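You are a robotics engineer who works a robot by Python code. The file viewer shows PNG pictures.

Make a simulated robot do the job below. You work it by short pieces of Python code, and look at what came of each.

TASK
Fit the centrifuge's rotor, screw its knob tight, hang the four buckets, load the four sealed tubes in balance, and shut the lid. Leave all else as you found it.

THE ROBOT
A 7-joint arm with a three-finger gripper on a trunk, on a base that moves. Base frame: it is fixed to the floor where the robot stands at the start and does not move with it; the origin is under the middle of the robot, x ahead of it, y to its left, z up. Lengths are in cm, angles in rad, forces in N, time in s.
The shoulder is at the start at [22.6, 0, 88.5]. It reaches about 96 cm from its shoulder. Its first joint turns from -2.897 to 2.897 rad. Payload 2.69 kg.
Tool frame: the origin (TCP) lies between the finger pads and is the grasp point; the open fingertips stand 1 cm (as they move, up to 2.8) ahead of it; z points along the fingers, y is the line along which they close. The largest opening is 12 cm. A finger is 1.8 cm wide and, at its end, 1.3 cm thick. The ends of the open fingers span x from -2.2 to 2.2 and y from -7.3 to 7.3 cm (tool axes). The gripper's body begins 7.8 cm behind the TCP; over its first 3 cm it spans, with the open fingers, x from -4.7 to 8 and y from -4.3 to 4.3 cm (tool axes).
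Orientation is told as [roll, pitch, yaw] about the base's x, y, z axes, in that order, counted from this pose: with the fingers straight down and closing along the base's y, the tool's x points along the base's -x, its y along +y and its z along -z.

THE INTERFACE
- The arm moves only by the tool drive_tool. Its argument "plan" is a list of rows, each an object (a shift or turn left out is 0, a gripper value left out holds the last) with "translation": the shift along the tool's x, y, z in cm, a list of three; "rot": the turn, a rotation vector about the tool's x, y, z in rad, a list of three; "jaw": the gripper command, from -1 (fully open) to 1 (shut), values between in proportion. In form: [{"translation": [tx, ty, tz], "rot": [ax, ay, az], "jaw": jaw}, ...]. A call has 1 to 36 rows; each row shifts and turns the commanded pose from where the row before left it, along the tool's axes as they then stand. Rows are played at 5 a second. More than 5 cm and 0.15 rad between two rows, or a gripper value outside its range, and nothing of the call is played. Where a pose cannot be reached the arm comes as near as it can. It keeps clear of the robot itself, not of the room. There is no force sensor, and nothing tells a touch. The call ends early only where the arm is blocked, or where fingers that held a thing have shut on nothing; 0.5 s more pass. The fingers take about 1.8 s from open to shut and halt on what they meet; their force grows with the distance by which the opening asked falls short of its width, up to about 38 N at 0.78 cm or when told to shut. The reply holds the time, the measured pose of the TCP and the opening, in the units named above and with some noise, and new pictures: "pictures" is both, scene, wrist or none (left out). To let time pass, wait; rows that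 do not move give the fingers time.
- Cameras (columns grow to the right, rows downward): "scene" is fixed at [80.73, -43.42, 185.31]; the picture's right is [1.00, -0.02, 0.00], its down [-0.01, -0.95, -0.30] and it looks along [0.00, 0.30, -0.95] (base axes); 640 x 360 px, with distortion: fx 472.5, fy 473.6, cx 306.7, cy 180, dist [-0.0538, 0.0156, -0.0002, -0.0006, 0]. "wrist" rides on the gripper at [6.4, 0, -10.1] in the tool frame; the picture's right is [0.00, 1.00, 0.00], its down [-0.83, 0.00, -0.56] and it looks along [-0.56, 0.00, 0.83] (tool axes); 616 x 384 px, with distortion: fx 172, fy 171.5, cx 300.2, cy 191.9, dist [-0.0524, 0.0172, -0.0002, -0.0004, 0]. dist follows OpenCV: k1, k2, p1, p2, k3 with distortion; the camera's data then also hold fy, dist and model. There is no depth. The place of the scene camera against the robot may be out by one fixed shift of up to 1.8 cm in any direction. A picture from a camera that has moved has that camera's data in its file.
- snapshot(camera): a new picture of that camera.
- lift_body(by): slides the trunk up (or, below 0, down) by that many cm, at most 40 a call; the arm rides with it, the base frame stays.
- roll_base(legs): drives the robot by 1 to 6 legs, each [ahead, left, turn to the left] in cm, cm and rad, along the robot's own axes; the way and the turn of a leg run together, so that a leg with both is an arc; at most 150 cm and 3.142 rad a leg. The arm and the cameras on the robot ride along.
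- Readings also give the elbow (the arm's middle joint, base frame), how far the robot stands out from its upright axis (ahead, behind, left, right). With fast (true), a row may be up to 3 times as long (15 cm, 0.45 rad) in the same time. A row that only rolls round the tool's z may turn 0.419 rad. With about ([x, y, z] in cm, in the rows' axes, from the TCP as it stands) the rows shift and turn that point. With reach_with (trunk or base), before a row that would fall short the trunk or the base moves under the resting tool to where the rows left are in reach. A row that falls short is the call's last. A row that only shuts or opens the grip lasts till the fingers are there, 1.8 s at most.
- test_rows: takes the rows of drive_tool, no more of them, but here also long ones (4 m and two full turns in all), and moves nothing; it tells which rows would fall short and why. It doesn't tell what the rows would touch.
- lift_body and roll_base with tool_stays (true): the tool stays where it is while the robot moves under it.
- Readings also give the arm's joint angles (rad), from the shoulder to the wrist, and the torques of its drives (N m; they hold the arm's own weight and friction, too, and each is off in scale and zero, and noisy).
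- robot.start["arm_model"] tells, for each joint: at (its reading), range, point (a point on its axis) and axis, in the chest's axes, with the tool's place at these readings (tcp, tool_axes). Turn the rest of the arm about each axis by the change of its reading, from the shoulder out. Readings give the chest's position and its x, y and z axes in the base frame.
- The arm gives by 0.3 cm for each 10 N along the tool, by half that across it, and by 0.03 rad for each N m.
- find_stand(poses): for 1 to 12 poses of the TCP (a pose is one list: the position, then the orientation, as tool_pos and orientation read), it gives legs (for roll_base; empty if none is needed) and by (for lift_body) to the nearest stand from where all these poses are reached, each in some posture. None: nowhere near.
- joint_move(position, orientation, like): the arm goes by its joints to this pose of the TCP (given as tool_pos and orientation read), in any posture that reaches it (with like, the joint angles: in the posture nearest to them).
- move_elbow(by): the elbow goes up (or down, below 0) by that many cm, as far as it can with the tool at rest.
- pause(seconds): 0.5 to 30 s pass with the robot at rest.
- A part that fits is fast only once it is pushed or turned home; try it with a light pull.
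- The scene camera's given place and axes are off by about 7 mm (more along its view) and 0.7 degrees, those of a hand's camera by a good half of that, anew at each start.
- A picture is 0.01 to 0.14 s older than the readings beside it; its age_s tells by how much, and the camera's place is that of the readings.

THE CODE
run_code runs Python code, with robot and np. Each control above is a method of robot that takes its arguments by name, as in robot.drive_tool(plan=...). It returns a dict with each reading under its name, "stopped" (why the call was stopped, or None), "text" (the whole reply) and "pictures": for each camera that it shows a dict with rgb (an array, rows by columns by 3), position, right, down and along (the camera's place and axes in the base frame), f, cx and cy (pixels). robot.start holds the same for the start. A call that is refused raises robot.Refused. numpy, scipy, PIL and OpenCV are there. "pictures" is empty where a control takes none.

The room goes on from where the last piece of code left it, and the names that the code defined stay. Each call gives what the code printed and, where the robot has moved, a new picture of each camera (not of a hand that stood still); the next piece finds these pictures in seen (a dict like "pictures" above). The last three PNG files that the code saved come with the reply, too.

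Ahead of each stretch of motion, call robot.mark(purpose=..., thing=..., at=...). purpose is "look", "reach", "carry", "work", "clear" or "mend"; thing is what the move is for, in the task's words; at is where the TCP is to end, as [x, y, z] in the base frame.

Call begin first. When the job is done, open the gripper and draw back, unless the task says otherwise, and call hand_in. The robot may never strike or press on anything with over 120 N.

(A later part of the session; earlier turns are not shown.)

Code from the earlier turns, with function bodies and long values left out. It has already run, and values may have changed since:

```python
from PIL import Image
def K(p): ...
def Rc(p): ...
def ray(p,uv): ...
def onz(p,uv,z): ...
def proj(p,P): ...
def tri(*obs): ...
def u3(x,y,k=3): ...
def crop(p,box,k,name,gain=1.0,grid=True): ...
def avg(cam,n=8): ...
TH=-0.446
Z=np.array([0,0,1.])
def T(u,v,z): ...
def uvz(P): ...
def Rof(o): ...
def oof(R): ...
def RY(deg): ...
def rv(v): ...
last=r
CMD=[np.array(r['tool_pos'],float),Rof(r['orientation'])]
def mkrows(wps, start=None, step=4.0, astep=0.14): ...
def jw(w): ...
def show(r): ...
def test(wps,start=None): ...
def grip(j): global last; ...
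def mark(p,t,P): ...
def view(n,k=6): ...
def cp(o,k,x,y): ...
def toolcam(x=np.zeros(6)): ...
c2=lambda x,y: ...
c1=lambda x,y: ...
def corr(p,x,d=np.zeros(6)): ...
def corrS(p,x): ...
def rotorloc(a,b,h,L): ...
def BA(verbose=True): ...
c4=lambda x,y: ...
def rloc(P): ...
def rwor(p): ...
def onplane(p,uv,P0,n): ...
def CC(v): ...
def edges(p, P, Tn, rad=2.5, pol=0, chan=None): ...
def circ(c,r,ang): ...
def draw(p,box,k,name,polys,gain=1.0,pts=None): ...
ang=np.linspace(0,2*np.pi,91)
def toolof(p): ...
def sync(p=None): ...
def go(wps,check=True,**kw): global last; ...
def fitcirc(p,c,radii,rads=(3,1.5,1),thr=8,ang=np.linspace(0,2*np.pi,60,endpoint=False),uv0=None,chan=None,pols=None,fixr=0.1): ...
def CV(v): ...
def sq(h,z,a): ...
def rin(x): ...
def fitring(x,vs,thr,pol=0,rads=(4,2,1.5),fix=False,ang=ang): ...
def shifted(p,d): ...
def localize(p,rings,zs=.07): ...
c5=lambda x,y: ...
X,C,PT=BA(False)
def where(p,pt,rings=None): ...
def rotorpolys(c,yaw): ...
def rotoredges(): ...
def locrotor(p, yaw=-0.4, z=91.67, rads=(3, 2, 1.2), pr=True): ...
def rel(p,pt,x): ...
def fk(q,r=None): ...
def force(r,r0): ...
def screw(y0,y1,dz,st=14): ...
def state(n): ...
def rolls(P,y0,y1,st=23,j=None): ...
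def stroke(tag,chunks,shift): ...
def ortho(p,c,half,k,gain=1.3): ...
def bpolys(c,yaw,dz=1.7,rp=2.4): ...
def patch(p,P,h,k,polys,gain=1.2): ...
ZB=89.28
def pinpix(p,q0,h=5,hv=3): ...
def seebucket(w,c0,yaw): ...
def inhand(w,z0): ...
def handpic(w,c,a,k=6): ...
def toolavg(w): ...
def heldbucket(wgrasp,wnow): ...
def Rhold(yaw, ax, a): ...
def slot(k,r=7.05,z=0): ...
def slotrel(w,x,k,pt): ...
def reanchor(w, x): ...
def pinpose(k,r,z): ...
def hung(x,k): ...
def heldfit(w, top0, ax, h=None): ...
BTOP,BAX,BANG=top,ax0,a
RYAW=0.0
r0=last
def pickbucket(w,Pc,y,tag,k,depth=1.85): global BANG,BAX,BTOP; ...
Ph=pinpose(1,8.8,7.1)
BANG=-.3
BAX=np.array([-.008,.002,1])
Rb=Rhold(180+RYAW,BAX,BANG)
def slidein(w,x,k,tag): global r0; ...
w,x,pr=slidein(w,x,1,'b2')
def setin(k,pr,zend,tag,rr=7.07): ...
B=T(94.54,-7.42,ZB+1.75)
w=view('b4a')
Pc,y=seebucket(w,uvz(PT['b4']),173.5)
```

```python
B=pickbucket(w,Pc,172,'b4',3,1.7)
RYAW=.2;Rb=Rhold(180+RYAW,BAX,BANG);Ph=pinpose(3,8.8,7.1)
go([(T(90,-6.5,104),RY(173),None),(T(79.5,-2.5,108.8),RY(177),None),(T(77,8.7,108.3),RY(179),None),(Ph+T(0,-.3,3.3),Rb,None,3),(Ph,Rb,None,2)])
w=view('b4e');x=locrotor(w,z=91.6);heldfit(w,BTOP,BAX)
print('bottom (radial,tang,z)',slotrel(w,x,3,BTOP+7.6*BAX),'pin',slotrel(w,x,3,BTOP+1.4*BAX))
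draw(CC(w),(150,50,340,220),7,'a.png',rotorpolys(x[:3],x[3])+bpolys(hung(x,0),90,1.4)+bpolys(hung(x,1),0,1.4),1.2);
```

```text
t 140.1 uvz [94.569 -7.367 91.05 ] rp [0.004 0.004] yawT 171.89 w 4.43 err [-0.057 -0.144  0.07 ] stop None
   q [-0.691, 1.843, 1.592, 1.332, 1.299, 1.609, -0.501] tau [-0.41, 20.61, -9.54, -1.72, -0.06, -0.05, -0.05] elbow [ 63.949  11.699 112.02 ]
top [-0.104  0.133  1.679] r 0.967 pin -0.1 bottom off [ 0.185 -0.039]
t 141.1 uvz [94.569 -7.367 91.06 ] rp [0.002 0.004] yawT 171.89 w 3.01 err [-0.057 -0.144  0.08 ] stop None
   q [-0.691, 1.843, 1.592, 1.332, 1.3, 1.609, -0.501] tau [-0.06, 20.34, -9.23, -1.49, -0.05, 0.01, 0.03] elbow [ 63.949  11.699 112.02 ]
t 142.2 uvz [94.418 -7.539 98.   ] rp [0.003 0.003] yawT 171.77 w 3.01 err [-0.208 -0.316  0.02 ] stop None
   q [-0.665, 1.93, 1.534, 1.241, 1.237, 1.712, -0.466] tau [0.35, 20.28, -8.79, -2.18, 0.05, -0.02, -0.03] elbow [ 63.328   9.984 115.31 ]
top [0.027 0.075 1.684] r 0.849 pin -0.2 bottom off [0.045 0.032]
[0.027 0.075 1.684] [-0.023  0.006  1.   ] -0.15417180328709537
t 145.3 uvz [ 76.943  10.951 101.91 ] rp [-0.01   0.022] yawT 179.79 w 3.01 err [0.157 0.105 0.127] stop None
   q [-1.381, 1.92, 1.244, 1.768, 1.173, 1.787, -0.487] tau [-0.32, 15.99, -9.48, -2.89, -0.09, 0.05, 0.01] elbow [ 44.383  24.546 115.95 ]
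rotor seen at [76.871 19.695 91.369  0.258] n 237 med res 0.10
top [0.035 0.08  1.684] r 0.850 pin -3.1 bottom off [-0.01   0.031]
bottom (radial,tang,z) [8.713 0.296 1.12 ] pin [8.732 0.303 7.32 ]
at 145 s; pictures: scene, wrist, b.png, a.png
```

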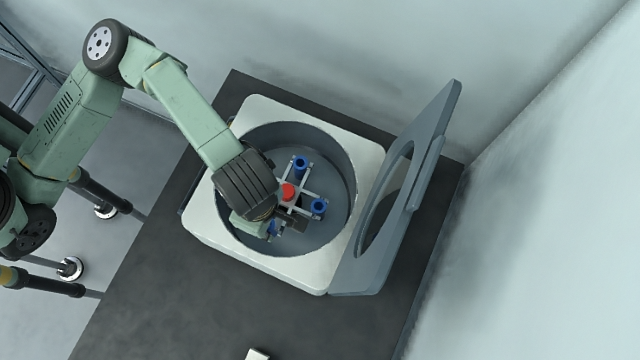

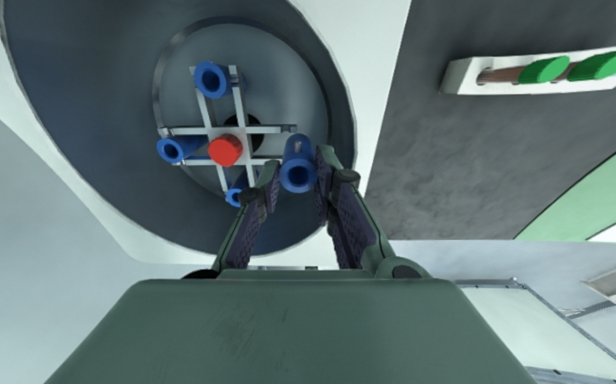

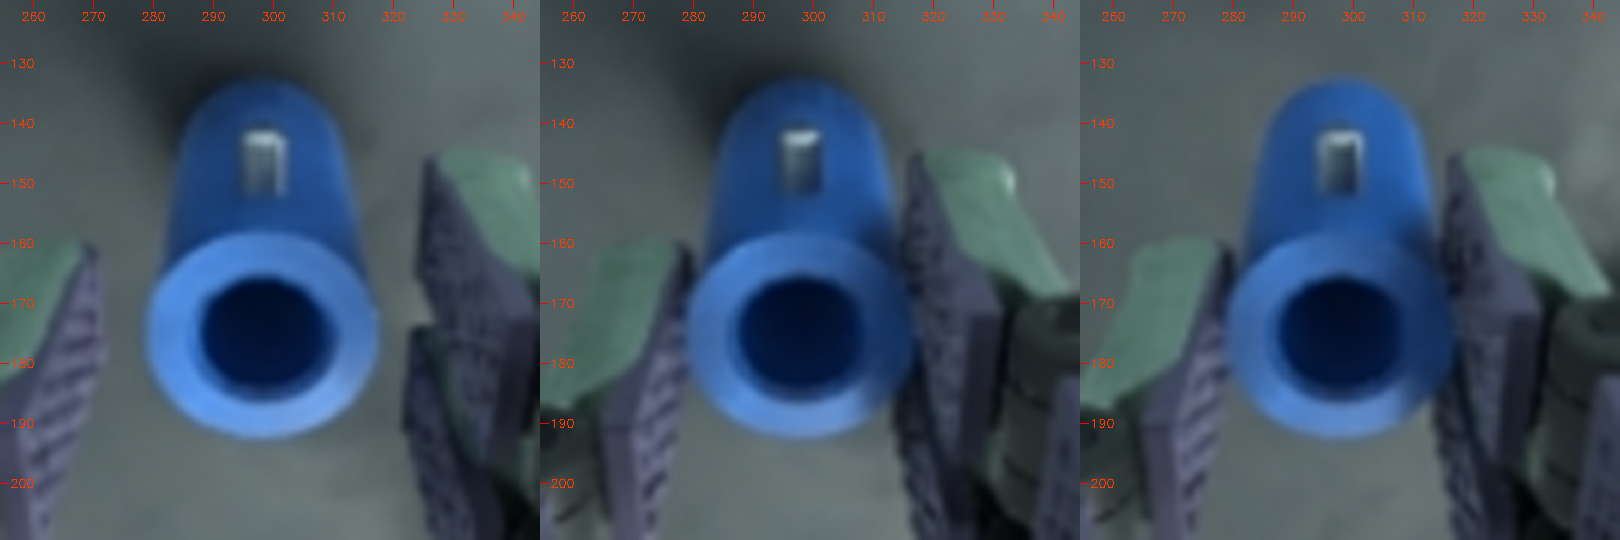

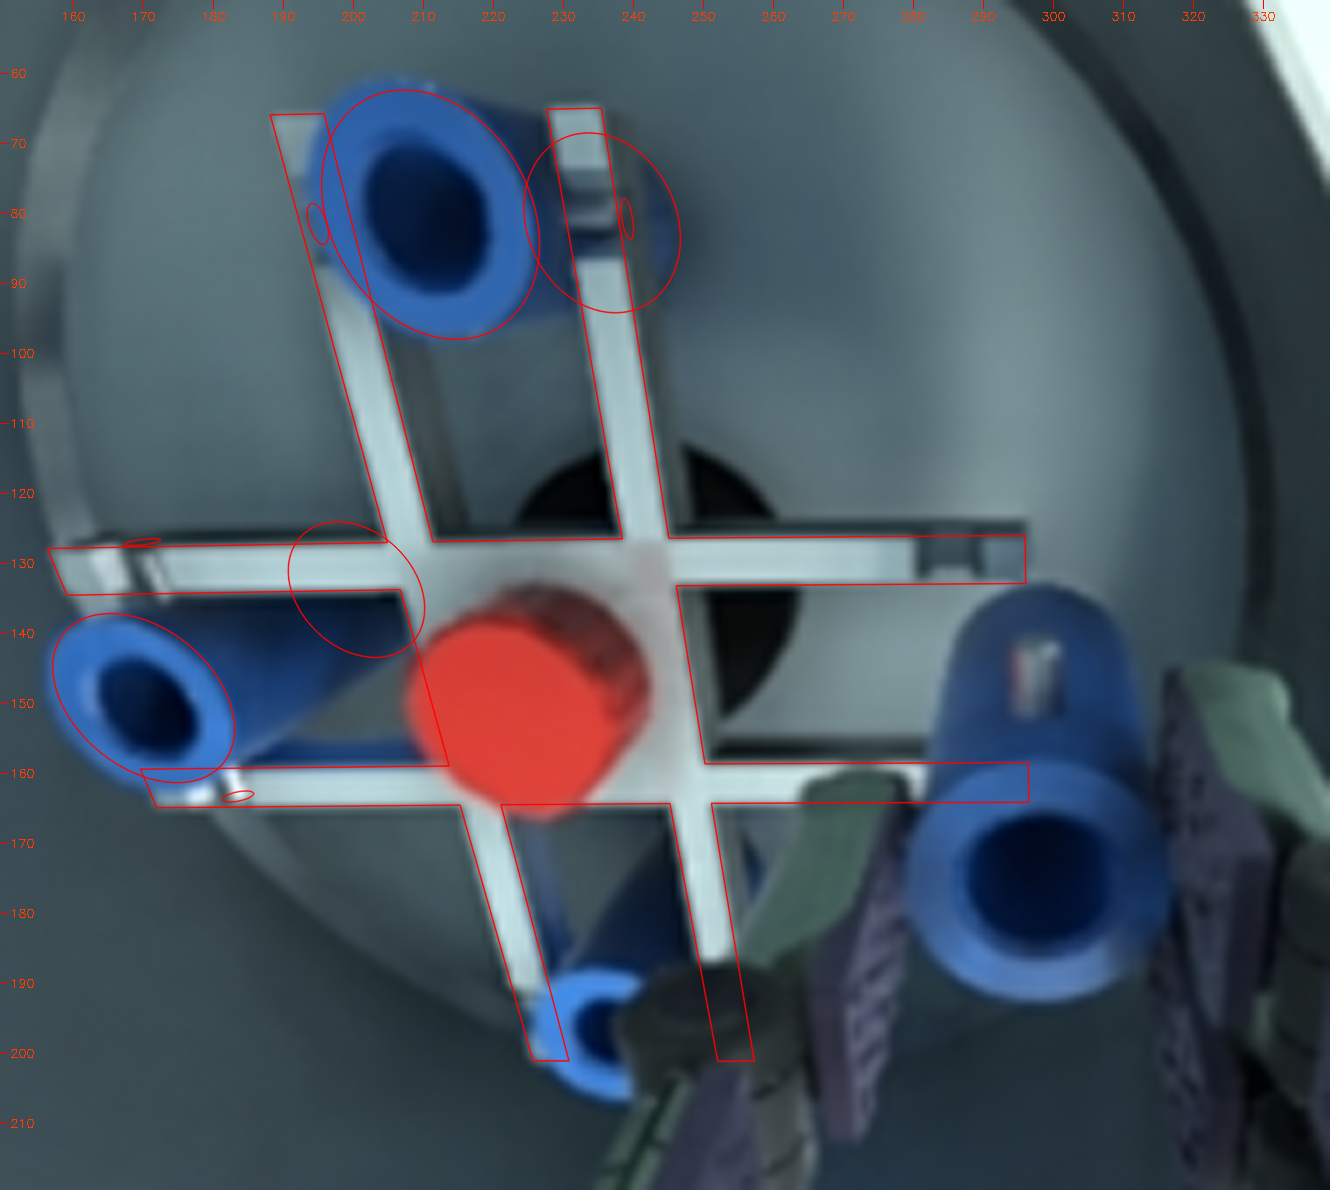

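```python
BANG=-.3;BAX=np.array([-.006,.002,1]);Rb=Rhold(180+RYAW,BAX,BANG)
w,x,pr=slidein(w,x,3,'b4')
```

```text
t 147.6 uvz [76.611 12.666 95.35 ] rp [0.    0.005] yawT 179.91 w 3.01 err [-0.197  0.084 -0.134] stop None
   q [-1.415, 1.833, 1.339, 1.836, 1.258, 1.714, -0.471] tau [0.07, 15.25, -9.68, -2.14, 0.04, -0.08, -0.02] elbow [ 43.462  25.547 112.56 ]
   force on hand uvz [-0.6  0.3  1.1] tau7 -0.03
rotor seen at [76.684 19.802 91.446  0.   ] n 186 med res 0.19
pin [7.094 0.127 0.702]
top [-0.089  0.112  1.683] r 0.974 pin -5.8 bottom off [0. 0.]
at 148 s; pictures: scene, wrist, a.png
```

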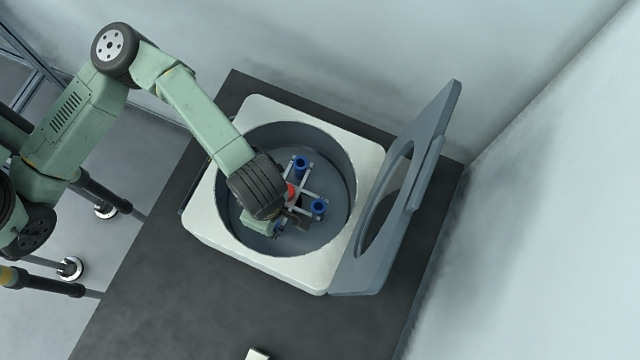

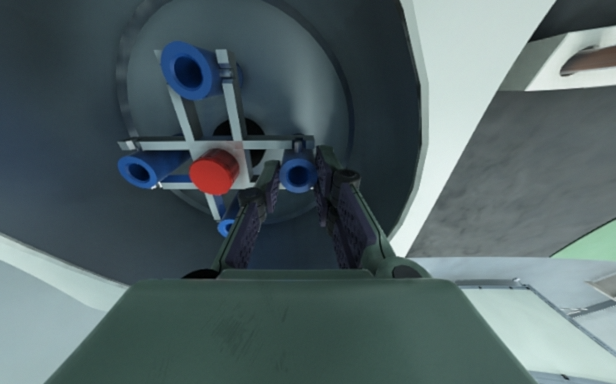

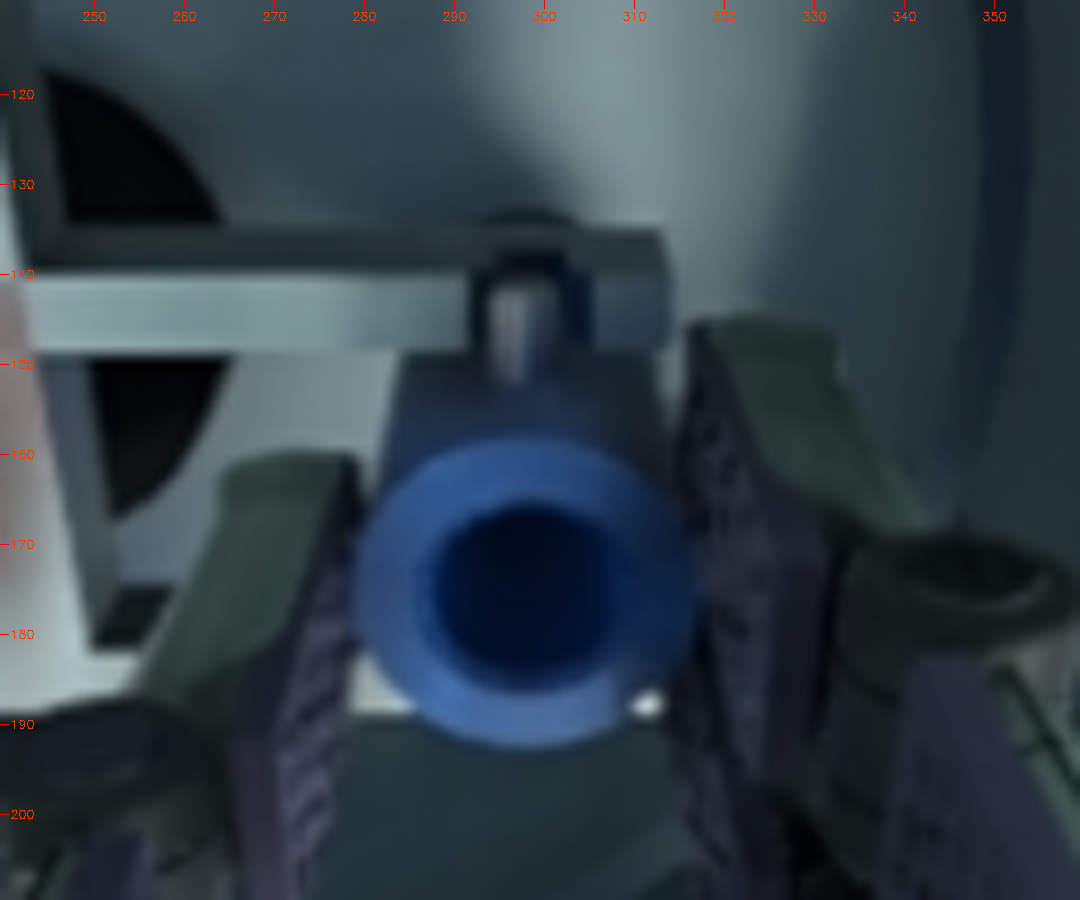

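```python
w3=setin(3,pr,-.25,'b4',7.13)
ZT_=92.17;TU={'g1':[84.68,-13.56],'g2':[84.66,-18.17],'y1':[84.66,-22.77],'y2':[84.65,-27.37]}
B=T(*TU['g1'],ZT_+1.4)
mark('reach','tube',B)
go([(T(77.3,10.5,102.3),RY(172),jw(4.6)),(T(81.5,-3,102.3),RY(128),None),(B+T(-.5,1.7,5.5),RY(98),None),(B+Z*2.9,RY(90),None,2.3)])
w=view('g1a');sc=avg('scene',6);crop(sc,(230,140,350,250),8,'c.png',1.1)
crop(w,(220,10,380,210),6,'a.png',1.1);
```

```text
t 148.4 uvz [76.56  12.608 94.51 ] rp [0.    0.005] yawT 179.91 w 3.01 err [-0.248  0.063 -0.022] stop None
   q [-1.419, 1.822, 1.351, 1.848, 1.271, 1.702, -0.476] tau [-0.12, 14.86, -8.89, -2.38, 0.07, 0.09, 0.06] elbow [ 43.211  26.048 112.54 ]
   force on hand uvz [-0.2 -0.3  2.6] tau7 0.05
t 149.1 uvz [76.624 12.683 94.32 ] rp [0.    0.005] yawT 179.91 w 4.4 err [-0.184  0.138 -0.212] stop None
   q [-1.419, 1.82, 1.353, 1.85, 1.272, 1.702, -0.476] tau [-0.24, 15.32, -9.64, -1.89, -0.06, -0.02, 0.03] elbow [ 43.211  26.048 112.54 ]
t 150.2 uvz [ 76.636  12.612 100.41 ] rp [-0.003  0.006] yawT 179.91 w 4.4 err [-0.171  0.066 -0.122] stop None
   q [-1.403, 1.897, 1.271, 1.765, 1.189, 1.782, -0.45] tau [0.0, 15.26, -8.85, -2.28, -0.05, 0.03, -0.02] elbow [ 43.728  24.898 115.12 ]
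rotor seen at [76.706 19.654 91.547 -0.188] n 231 med res 0.19
t 153.3 uvz [ 84.691 -13.531  96.61 ] rp [0. 0.] yawT 90.07 w 4.4 err [0.011 0.029 0.14 ] stop None
   q [-0.768, 1.84, 1.358, 1.682, 1.274, 1.745, 0.6] tau [-0.14, 17.07, -9.22, -1.79, 0.02, 0.15, 0.02] elbow [ 62.125  13.776 113.08 ]
at 153 s; pictures: scene, wrist, b.png, c.png, a.png
```

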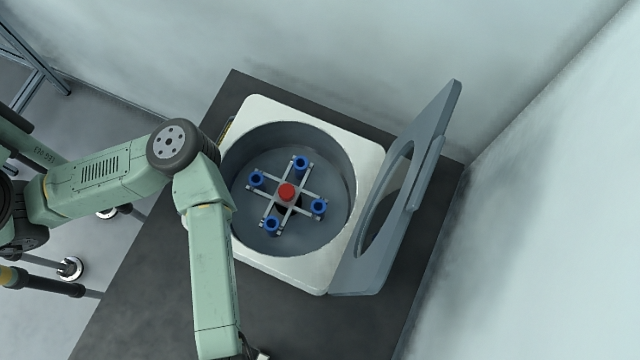

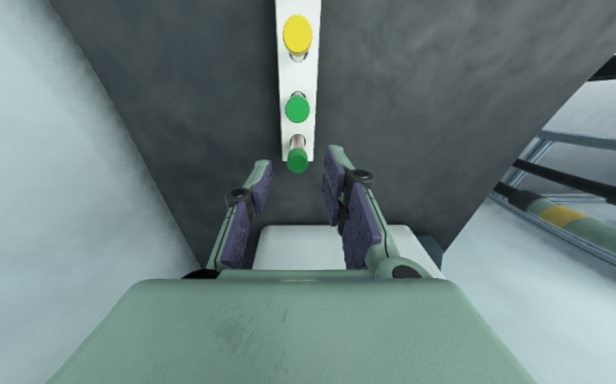

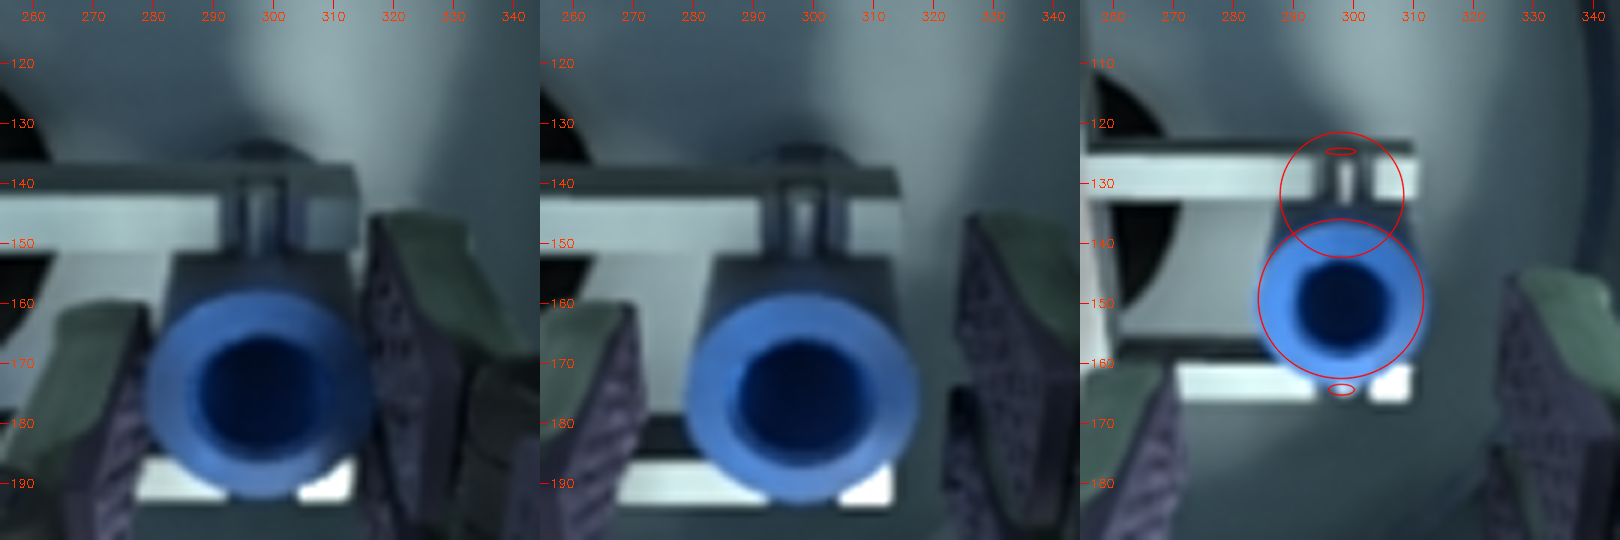

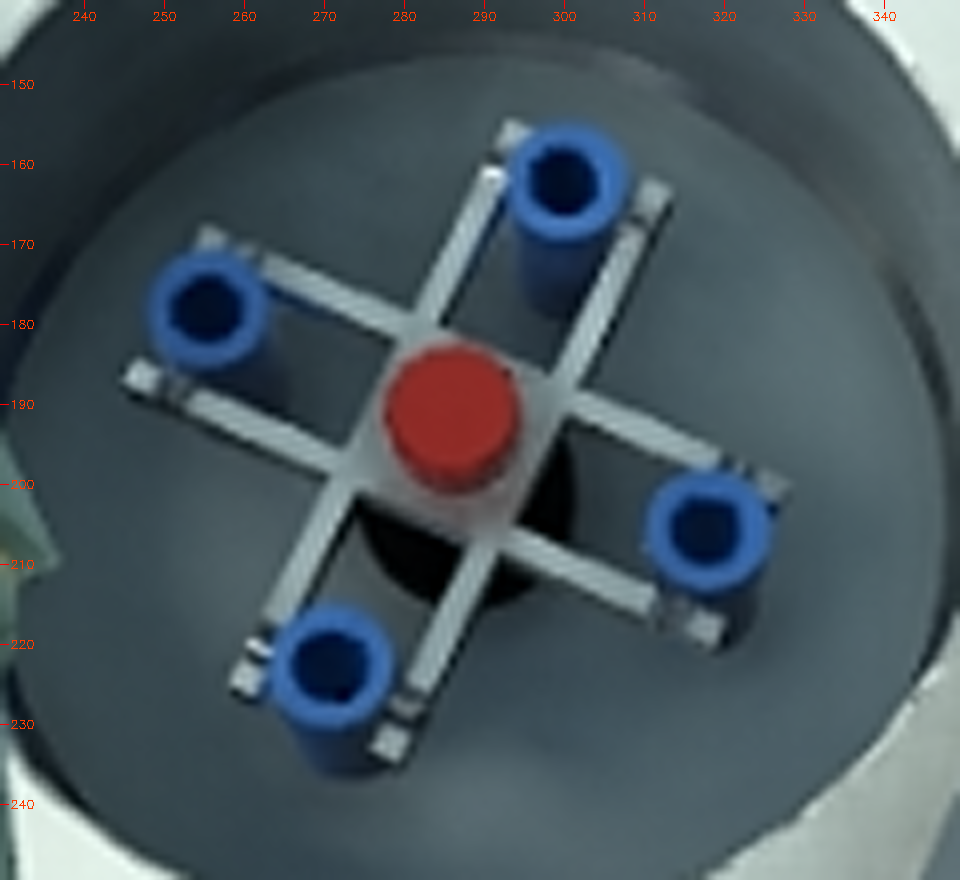

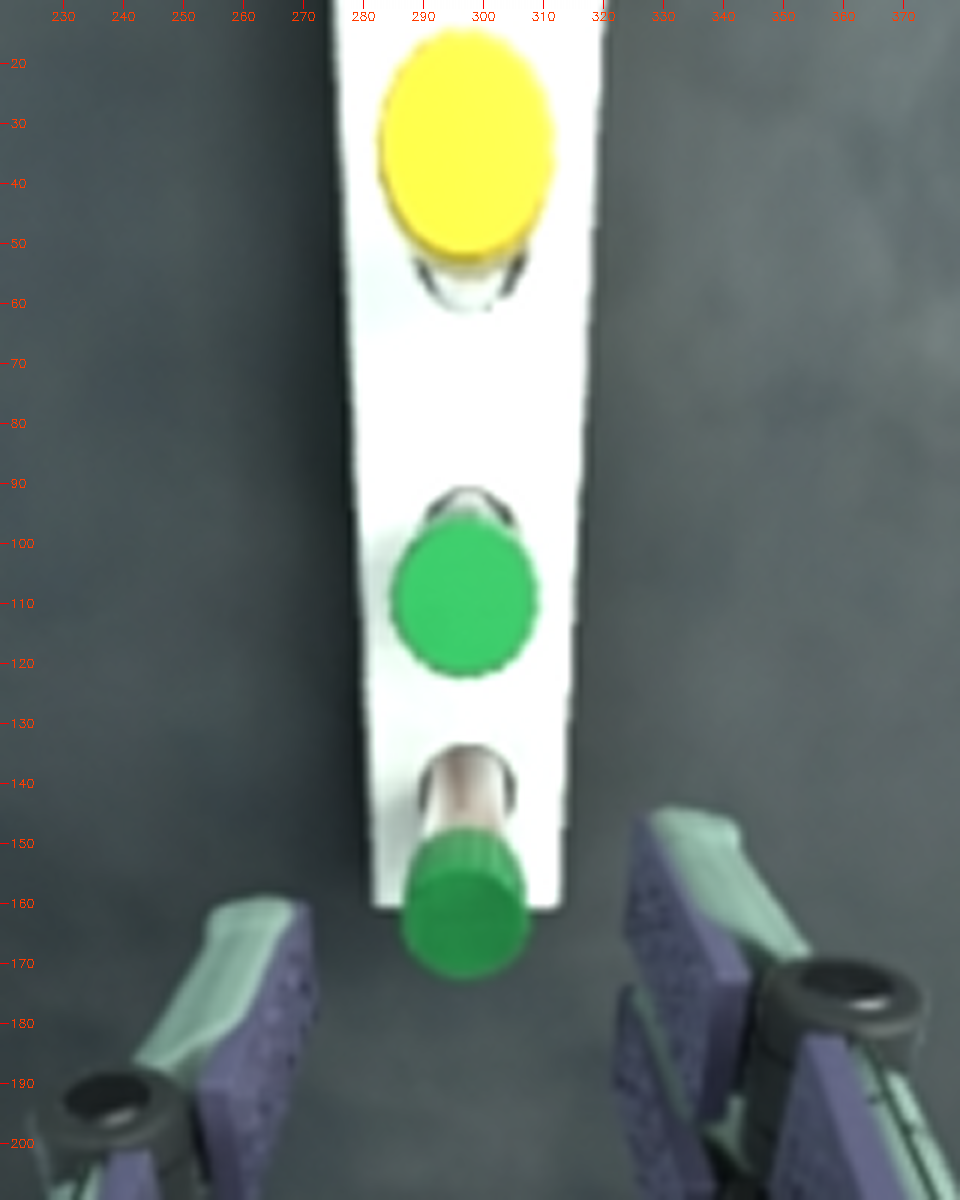

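```python
for n in('g1','g2','y1'): print(n,fitcirc(CC(w),[*TU[n],ZT_],np.array([1.0]),rads=(3,2,1))[0])
def capin(w,z):
    tc=toolcam(X[:6]);tc['rgb']=w['rgb'];x,q,e=fitcirc(tc,[0,0,z],np.array([1.0]),rads=(3,2,1),ang=np.radians(np.linspace(75,285,50))-TH,fixr=.01,thr=5);c=T(x[0],x[1],z);print('cap in hand',c,'r %.3f'%x[2]);return c
def picktube(w,n,k):
    global TTOP
    x=fitcirc(CC(w),[*TU[n],ZT_],np.array([1.0]),rads=(3,2,1),fixr=.01)[0]
    CMD[0]=toolof(w)[0];CMD[1]=toolavg(w)[1];R=RY(90)
    B=T(x[0],x[1],ZT_)-R@np.array([0,.06,1.2])
    mark('reach','tube',B)
    go([(B+Z*1.5,R,jw(3.4)),(B,R,None)]);wb=view(n+'b');z=toolavg(wb)[0][2]-ZT_;c=capin(wb,z)
    if max(abs(c[0]),abs(c[1]-.06))>.14:
        B=B+R@np.array([c[0],c[1]-.06,0]);go([(B,R,jw(2.9))]);wb=view(n+'b');c=capin(wb,z)
    grip(jw(1.35));wc=view(n+'c');capin(wc,z)
    mark('carry','tube',slot(k,7.05,5))
    go([(B+Z*1.5,R,None),(B+Z*7,R,None,2)]);wd=view(n+'d');TTOP=capin(wd,z)
    tc=toolcam(X[:6]);tc['rgb']=wd['rgb']
    Image.fromarray(np.hstack([crop(wb,(268,120,328,200),9,None,1.1),crop(wc,(268,120,328,200),9,None,1.1),draw(tc,(268,120,328,200),9,None,[circ(uvz(TTOP),1.0,ang)[0],circ(uvz(TTOP)+[0,0,10],.75,ang)[0]],1.1)])).save('a.png')
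    sync(wd);return B
B=picktube(w,'g1',0)
```

```text
g1 [ 84.768 -13.594   0.928]
g2 [ 84.76  -18.241   0.975]
y1 [ 84.734 -22.776   0.973]
t 154.2 uvz [ 84.639 -13.7    93.5  ] rp [0. 0.] yawT 90.07 w 3.41 err [-0.191 -0.106  0.13 ] stop None
   q [-0.773, 1.803, 1.398, 1.717, 1.314, 1.703, 0.59] tau [-0.42, 17.15, -10.12, -1.77, -0.06, 0.04, 0.04] elbow [ 62.302  14.193 111.29 ]
cap in hand [-0.118  0.088  1.303] r 0.970
t 155.3 uvz [ 84.639 -13.7    93.5  ] rp [0. 0.] yawT 90.07 w 1.93 err [-0.191 -0.106  0.13 ] stop None
   q [-0.773, 1.803, 1.398, 1.717, 1.314, 1.703, 0.59] tau [-0.13, 16.6, -9.71, -1.77, -0.06, 0.05, 0.0] elbow [ 62.302  14.193 111.29 ]
cap in hand [-0.023  0.051  1.303] r 1.010
t 156.5 uvz [ 84.735 -13.577 100.5  ] rp [0.002 0.   ] yawT 90.07 w 1.93 err [-0.095  0.018  0.13 ] stop None
   q [-0.752, 1.894, 1.312, 1.618, 1.227, 1.801, 0.623] tau [0.38, 16.87, -9.65, -2.44, -0.12, 0.11, -0.03] elbow [ 61.908  12.63  114.75 ]
cap in hand [-0.057  0.049  1.303] r 0.993
at 157 s; pictures: scene, wrist, a.png
```

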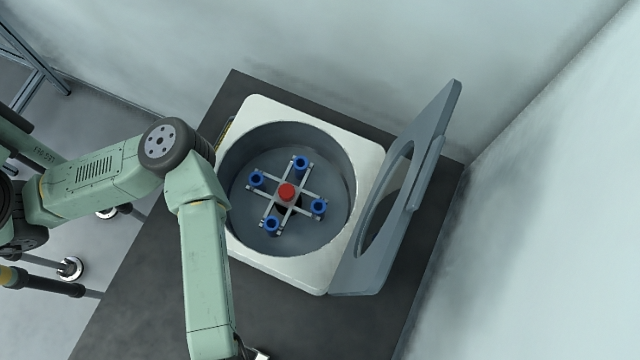

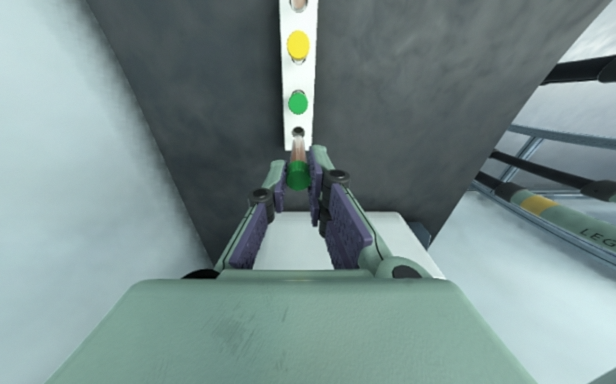

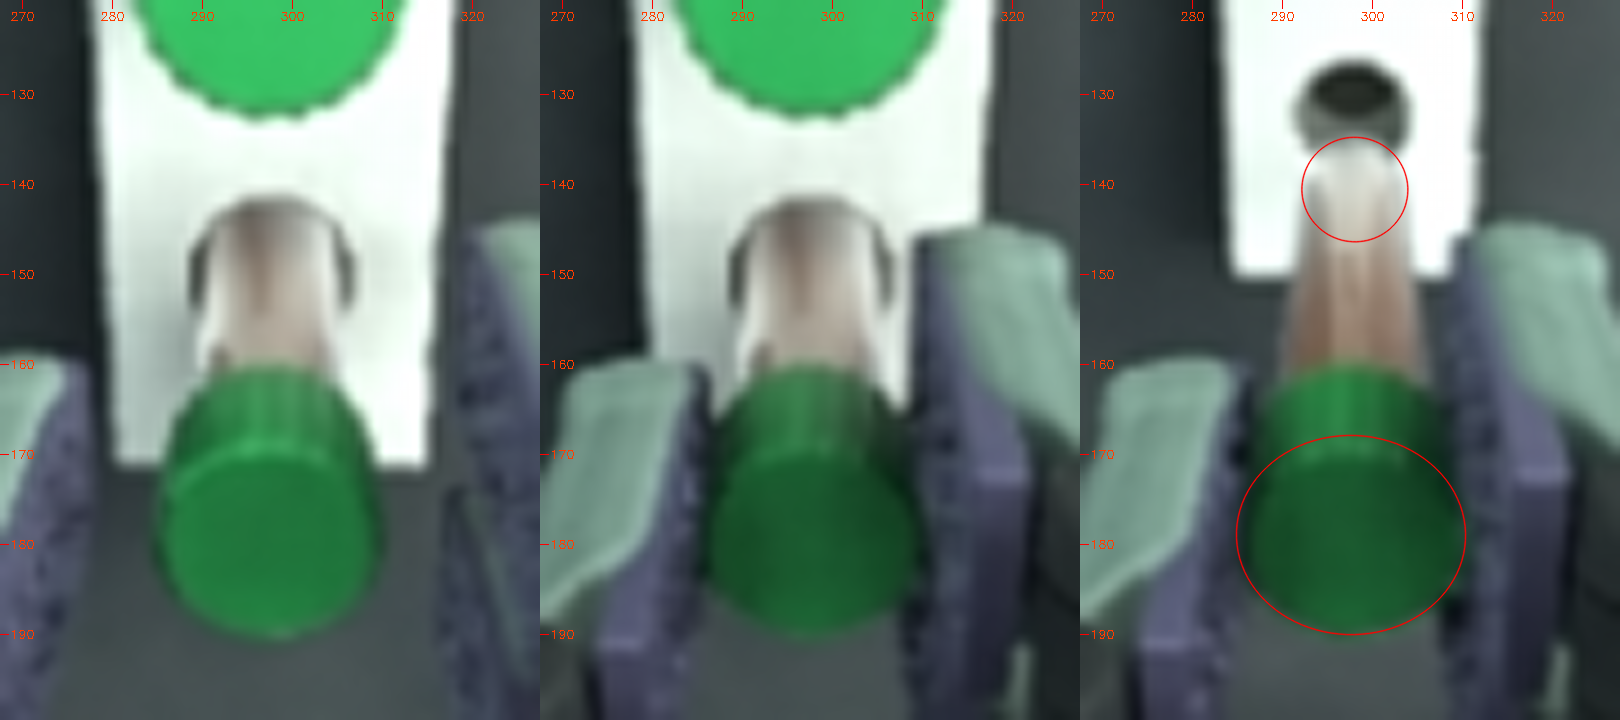

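```python
TL=10.3;BT=.95
def tubepose(k,z,r=7.05): return slot(k,r,BT+z)-RY(90)@(TTOP+[0,0,TL])
def carrytube(k,n):
    P=uvz(CMD[0]);Ph=tubepose(k,.8);h=uvz(Ph);R=RY(90)
    f=lambda v,z:T(P[0]+(h[0]-P[0])*(v-P[1])/(h[1]-P[1]),v,z)
    go([(f(-6.5,108.3),R,None),(f(.5,111),R,None),(f(h[1]-3,110.4),R,None),(f(h[1]-.4,107.3),R,None,3.5),(Ph,R,None,1.5)])
    w=view(n+'e');x=locrotor(w,z=91.6);c=capin(w,TTOP[2])
    print('tube bottom (radial,tang,z)',slotrel(w,x,k,TTOP+[0,0,TL]))
    a,b=toolof(w);hb=hung(x,k)+[0,0,.03]
    xb,q,e=fitcirc(CC(w),hb,np.array([1.58]),rads=(3,2,1),ang=np.radians(np.linspace(165,375,50)),fixr=.01,chan=[-1,0,1]);print('bucket top off model',xb[:2]-hb[:2],xb[2],e)
    draw(CC(w),(268,110,328,195),12,'a.png',[circ(hb,1.55,ang)[0],circ(hb,.85,ang)[0],circ(uvz(a+b@(TTOP+[0,0,TL-.3])),.74,ang)[0]],1.3)
    return w,x,xb[:2]-hb[:2]
TTOP=np.array([-.08,.05,1.3])
w,x,db=carrytube(0,'g1')
```

```text
t 159.9 uvz [ 83.76  19.62 104.85] rp [-0.002  0.006] yawT 90.01 w 1.93 err [-0.16   0.095 -0.1  ] stop None
   q [-1.204, 1.927, 1.318, 1.285, 1.279, 1.897, 1.395] tau [0.18, 19.29, -8.7, -1.76, 0.01, 0.06, -0.01] elbow [ 49.425  22.301 115.8  ]
rotor seen at [76.681 19.587 91.345 -0.051] n 228 med res 0.10
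cap in hand [-0.043  0.072  1.3  ] r 1.007
tube bottom (radial,tang,z) [ 7.134 -0.12   1.742]
bucket top off model [0.071 0.08 ] 1.5781841464384034 0.07927331509019113
at 160 s; pictures: scene, wrist, a.png
```

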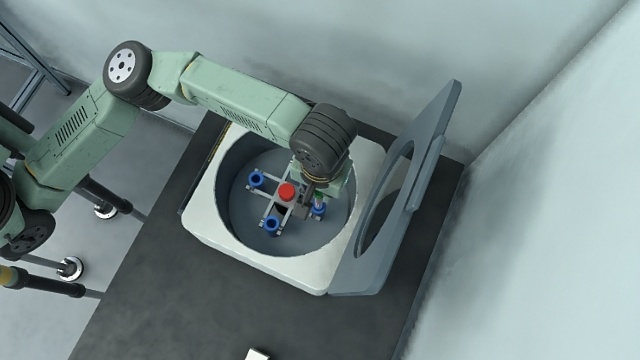

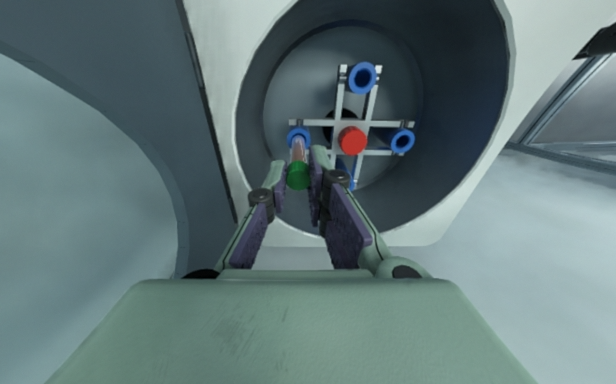

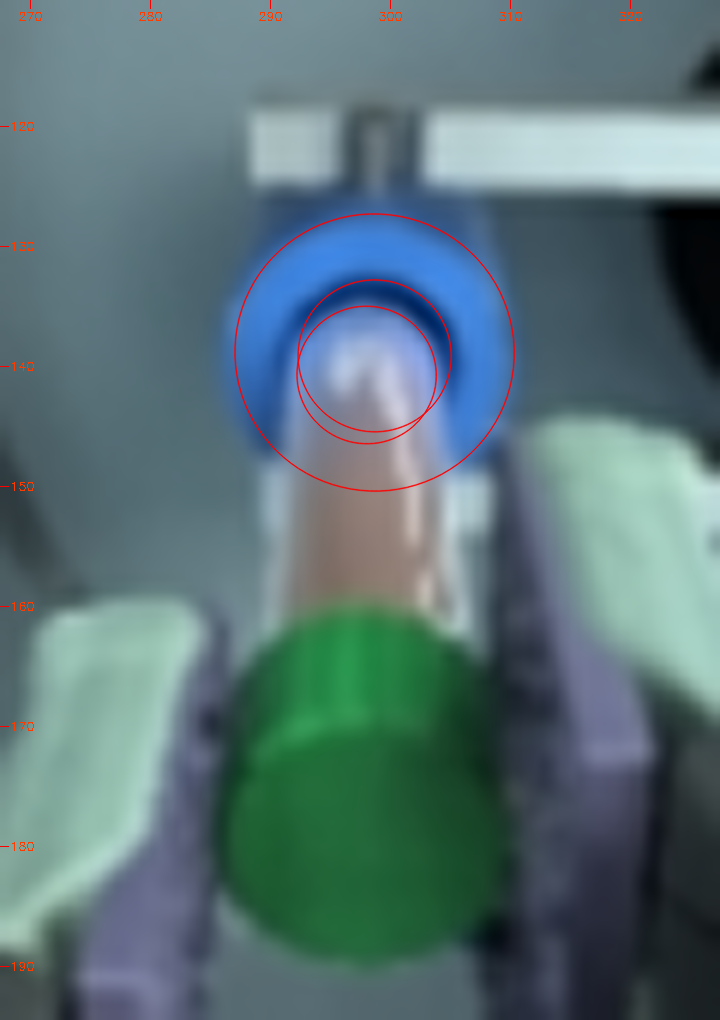

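```python
def puttube(w,x,db,k,n,depths=(6.4,6.9,7.25)):
    global r0
    reanchor(w,x);r0=last;R=RY(90);o=T(*(db*.7),0)
    go([(tubepose(k,.4)+o,R,None),(tubepose(k,-1.2)+o,R,None,.55)]);F=force(last,r0);w1=view(n+'f');c=capin(w1,TTOP[2])
    if F[2]>3.5 or np.abs(c-TTOP).max()>.15:
        crop(w1,(268,110,328,195),12,'a.png',1.3);raise RuntimeError('tube did not enter freely')
    for i,d in enumerate(depths):
        go([(tubepose(k,-d+.5)+o,R,None,1.3),(tubepose(k,-d)+o,R,None)] if i==0 else[(tubepose(k,-d)+o,R,None,.25)]);F=force(last,r0)
        if F[2]>3:break
    w2=view(n+'g');x=locrotor(w2,z=91.6);print('tube bottom',slotrel(w2,x,k,TTOP+[0,0,TL]));capin(w2,TTOP[2])
    Image.fromarray(np.hstack([crop(w_,(268,115,328,195),9,None,1.3) for w_ in(w1,w2)])).save('c.png');return F
F=puttube(w,x,db,0,'g1')
```

```text
t 161.2 uvz [ 83.872  19.596 102.94 ] rp [ 0.002 -0.003] yawT 90.01 w 1.93 err [-0.098  0.015 -0.01 ] stop None
   q [-1.215, 1.901, 1.335, 1.321, 1.299, 1.871, 1.382] tau [-0.01, 19.52, -9.14, -1.62, -0.06, 0.03, 0.01] elbow [ 49.67   22.762 114.76 ]
   force on hand uvz [ 0.   0.3 -0.8] tau7 0.02
cap in hand [-0.036  0.073  1.3  ] r 1.013
t 162.7 uvz [83.822 19.606 97.74 ] rp [ 0.    -0.003] yawT 90.01 w 1.93 err [-0.147  0.025 -0.01 ] stop None
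   q [-1.244, 1.831, 1.377, 1.412, 1.342, 1.799, 1.351] tau [-0.07, 19.48, -9.59, -1.67, -0.03, 0.06, 0.01] elbow [ 49.438  23.549 112.25 ]
   force on hand uvz [ 0.1  0.2 -1.4] tau7 0.02
t 163.4 uvz [83.979 19.58  97.4  ] rp [ 0.    -0.003] yawT 90.01 w 1.93 err [ 0.009 -0.     0.15 ] stop None
   q [-1.246, 1.826, 1.381, 1.419, 1.346, 1.792, 1.347] tau [-0.43, 18.74, -9.29, -0.99, 0.01, 0.0, -0.01] elbow [ 49.257  23.973 112.11 ]
   force on hand uvz [-0.   0.2  0.1] tau7 0.00
t 164.1 uvz [83.847 19.717 97.02 ] rp [ 0.    -0.003] yawT 90.01 w 1.93 err [-0.123  0.136  0.12 ] stop None
   q [-1.248, 1.822, 1.384, 1.424, 1.349, 1.787, 1.346] tau [-0.25, 18.47, -8.59, -1.13, -0.08, 0.05, 0.02] elbow [ 49.183  24.037 112.13 ]
   force on hand uvz [0.2 0.4 1.3] tau7 0.03
rotor seen at [76.846 19.66  91.605  0.264] n 205 med res 0.11
tube bottom [ 7.155  0.062 -6.306]
cap in hand [-0.061  0.066  1.3  ] r 1.005
at 164 s; pictures: scene, wrist, c.png
```

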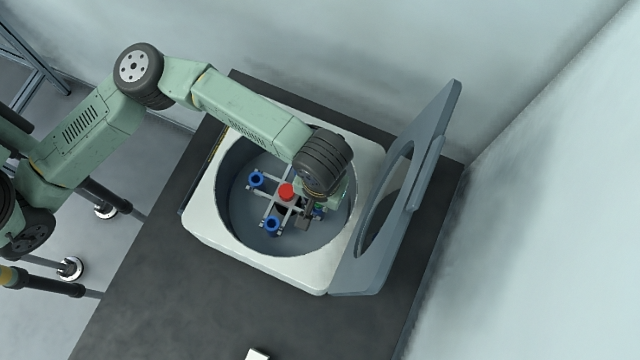

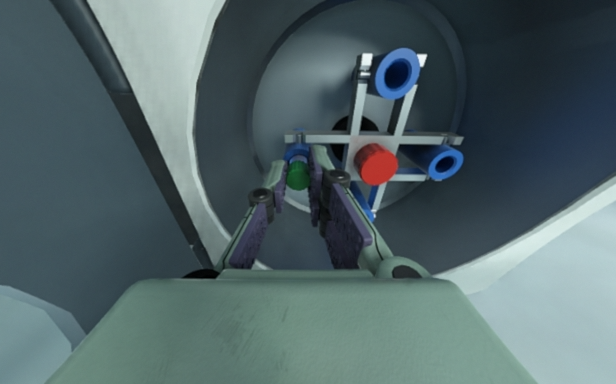

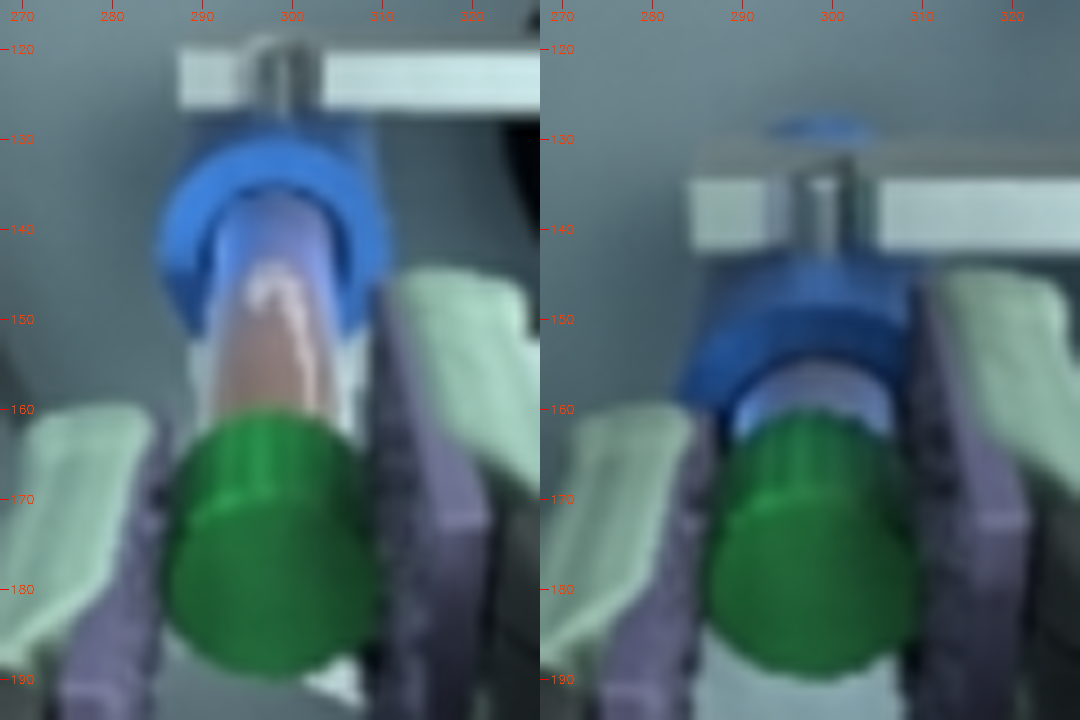

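```python
go([(CMD[0]-Z*.2,RY(90),None)]);F=force(last,r0);w2=view('g1g2');x=locrotor(w2,z=91.6);print('tube bottom',slotrel(w2,x,0,TTOP+[0,0,TL]))
def leavetube(n,nxt=None):
    P=CMD[0].copy();R=RY(90)
    mark('clear','tube',P+Z*4.5)
    grip(jw(4.2));wa=view(n+'h')
    go([(P+Z*4.5,R,None,2.3)]);wb=view(n+'i');sync(wb)
    Image.fromarray(np.hstack([crop(w_,(268,115,328,195),9,None,1.3) for w_ in(wa,wb)])).save('b.png')
    if nxt:
        B=T(*TU[nxt],ZT_+1.3);p=uvz(P);b=uvz(B);f=lambda v,z:T(p[0]+(b[0]-p[0])*(v-p[1])/(b[1]-p[1]),v,z)
        mark('reach','tube',B)
        go([(f(p[1]-3,102.4),R,None),(f(-2,102.4),R,None,4.6),(f(b[1]+1.7,99),R,None),(B+Z*2.9,R,None,2.3)])
        return view(nxt+'a')
w=leavetube('g1','g2')
B=picktube(w,'g2',2)
```

```text
t 164.5 uvz [83.838 19.713 97.01 ] rp [-0.001 -0.005] yawT 90.07 w 1.93 err [-0.132  0.132  0.31 ] stop None
   q [-1.248, 1.82, 1.384, 1.426, 1.349, 1.787, 1.346] tau [-0.45, 16.09, -6.89, -0.37, -0.08, -0.05, -0.03] elbow [ 49.183  24.037 112.13 ]
   force on hand uvz [-0.1  0.5  6.6] tau7 -0.02
rotor seen at [76.845 19.653 91.593  0.225] n 205 med res 0.19
tube bottom [ 7.155  0.064 -6.308]
t 165.3 uvz [83.932 19.702 96.58 ] rp [-0.001 -0.005] yawT 89.95 w 4.15 err [-0.038  0.121 -0.12 ] stop None
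   q [-1.251, 1.817, 1.386, 1.433, 1.353, 1.782, 1.344] tau [-0.06, 18.85, -9.32, -1.52, -0.04, 0.06, 0.05] elbow [ 48.98   23.951 111.54 ]
t 166.1 uvz [ 83.967  19.675 101.21 ] rp [-0.001 -0.005] yawT 90.07 w 4.15 err [-0.003  0.094  0.01 ] stop None
   q [-1.227, 1.878, 1.347, 1.358, 1.312, 1.845, 1.37] tau [0.15, 18.68, -8.76, -1.28, -0.02, 0.08, 0.03] elbow [ 49.553  22.984 113.93 ]
t 169.0 uvz [ 84.561 -18.404  96.53 ] rp [-0.006  0.002] yawT 90.07 w 4.15 err [-0.099 -0.234  0.16 ] stop None
   q [-0.679, 1.93, 1.44, 1.66, 1.204, 1.658, 0.548] tau [-0.26, 16.01, -9.76, -2.73, -0.12, -0.02, -0.02] elbow [ 62.938  10.429 115.63 ]
t 169.7 uvz [ 84.733 -18.     93.4  ] rp [0.003 0.007] yawT 90.07 w 3.33 err [-0.01   0.187  0.03 ] stop None
   q [-0.686, 1.89, 1.478, 1.688, 1.237, 1.618, 0.545] tau [0.0, 16.65, -9.62, -2.11, -0.06, -0.03, -0.06] elbow [ 63.44   11.234 114.24 ]
cap in hand [0.124 0.043 1.199] r 0.986
t 170.9 uvz [ 84.715 -18.009  93.4  ] rp [0.003 0.007] yawT 89.95 w 1.94 err [-0.028  0.178  0.03 ] stop None
   q [-0.686, 1.89, 1.478, 1.689, 1.237, 1.618, 0.545] tau [-0.22, 16.78, -9.62, -2.37, -0.02, 0.03, 0.02] elbow [ 63.44   11.234 114.24 ]
cap in hand [0.157 0.12  1.199] r 1.073
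t 172.2 uvz [ 84.706 -18.013 100.29 ] rp [0.003 0.007] yawT 89.95 w 1.94 err [-0.037  0.174 -0.08 ] stop None
   q [-0.674, 1.972, 1.396, 1.595, 1.155, 1.719, 0.579] tau [-0.04, 15.93, -8.99, -2.85, 0.01, 0.01, -0.01] elbow [ 62.677  10.094 116.89 ]
cap in hand [0.16  0.047 1.199] r 1.012
at 172 s; pictures: scene, wrist, b.png, a.png
```

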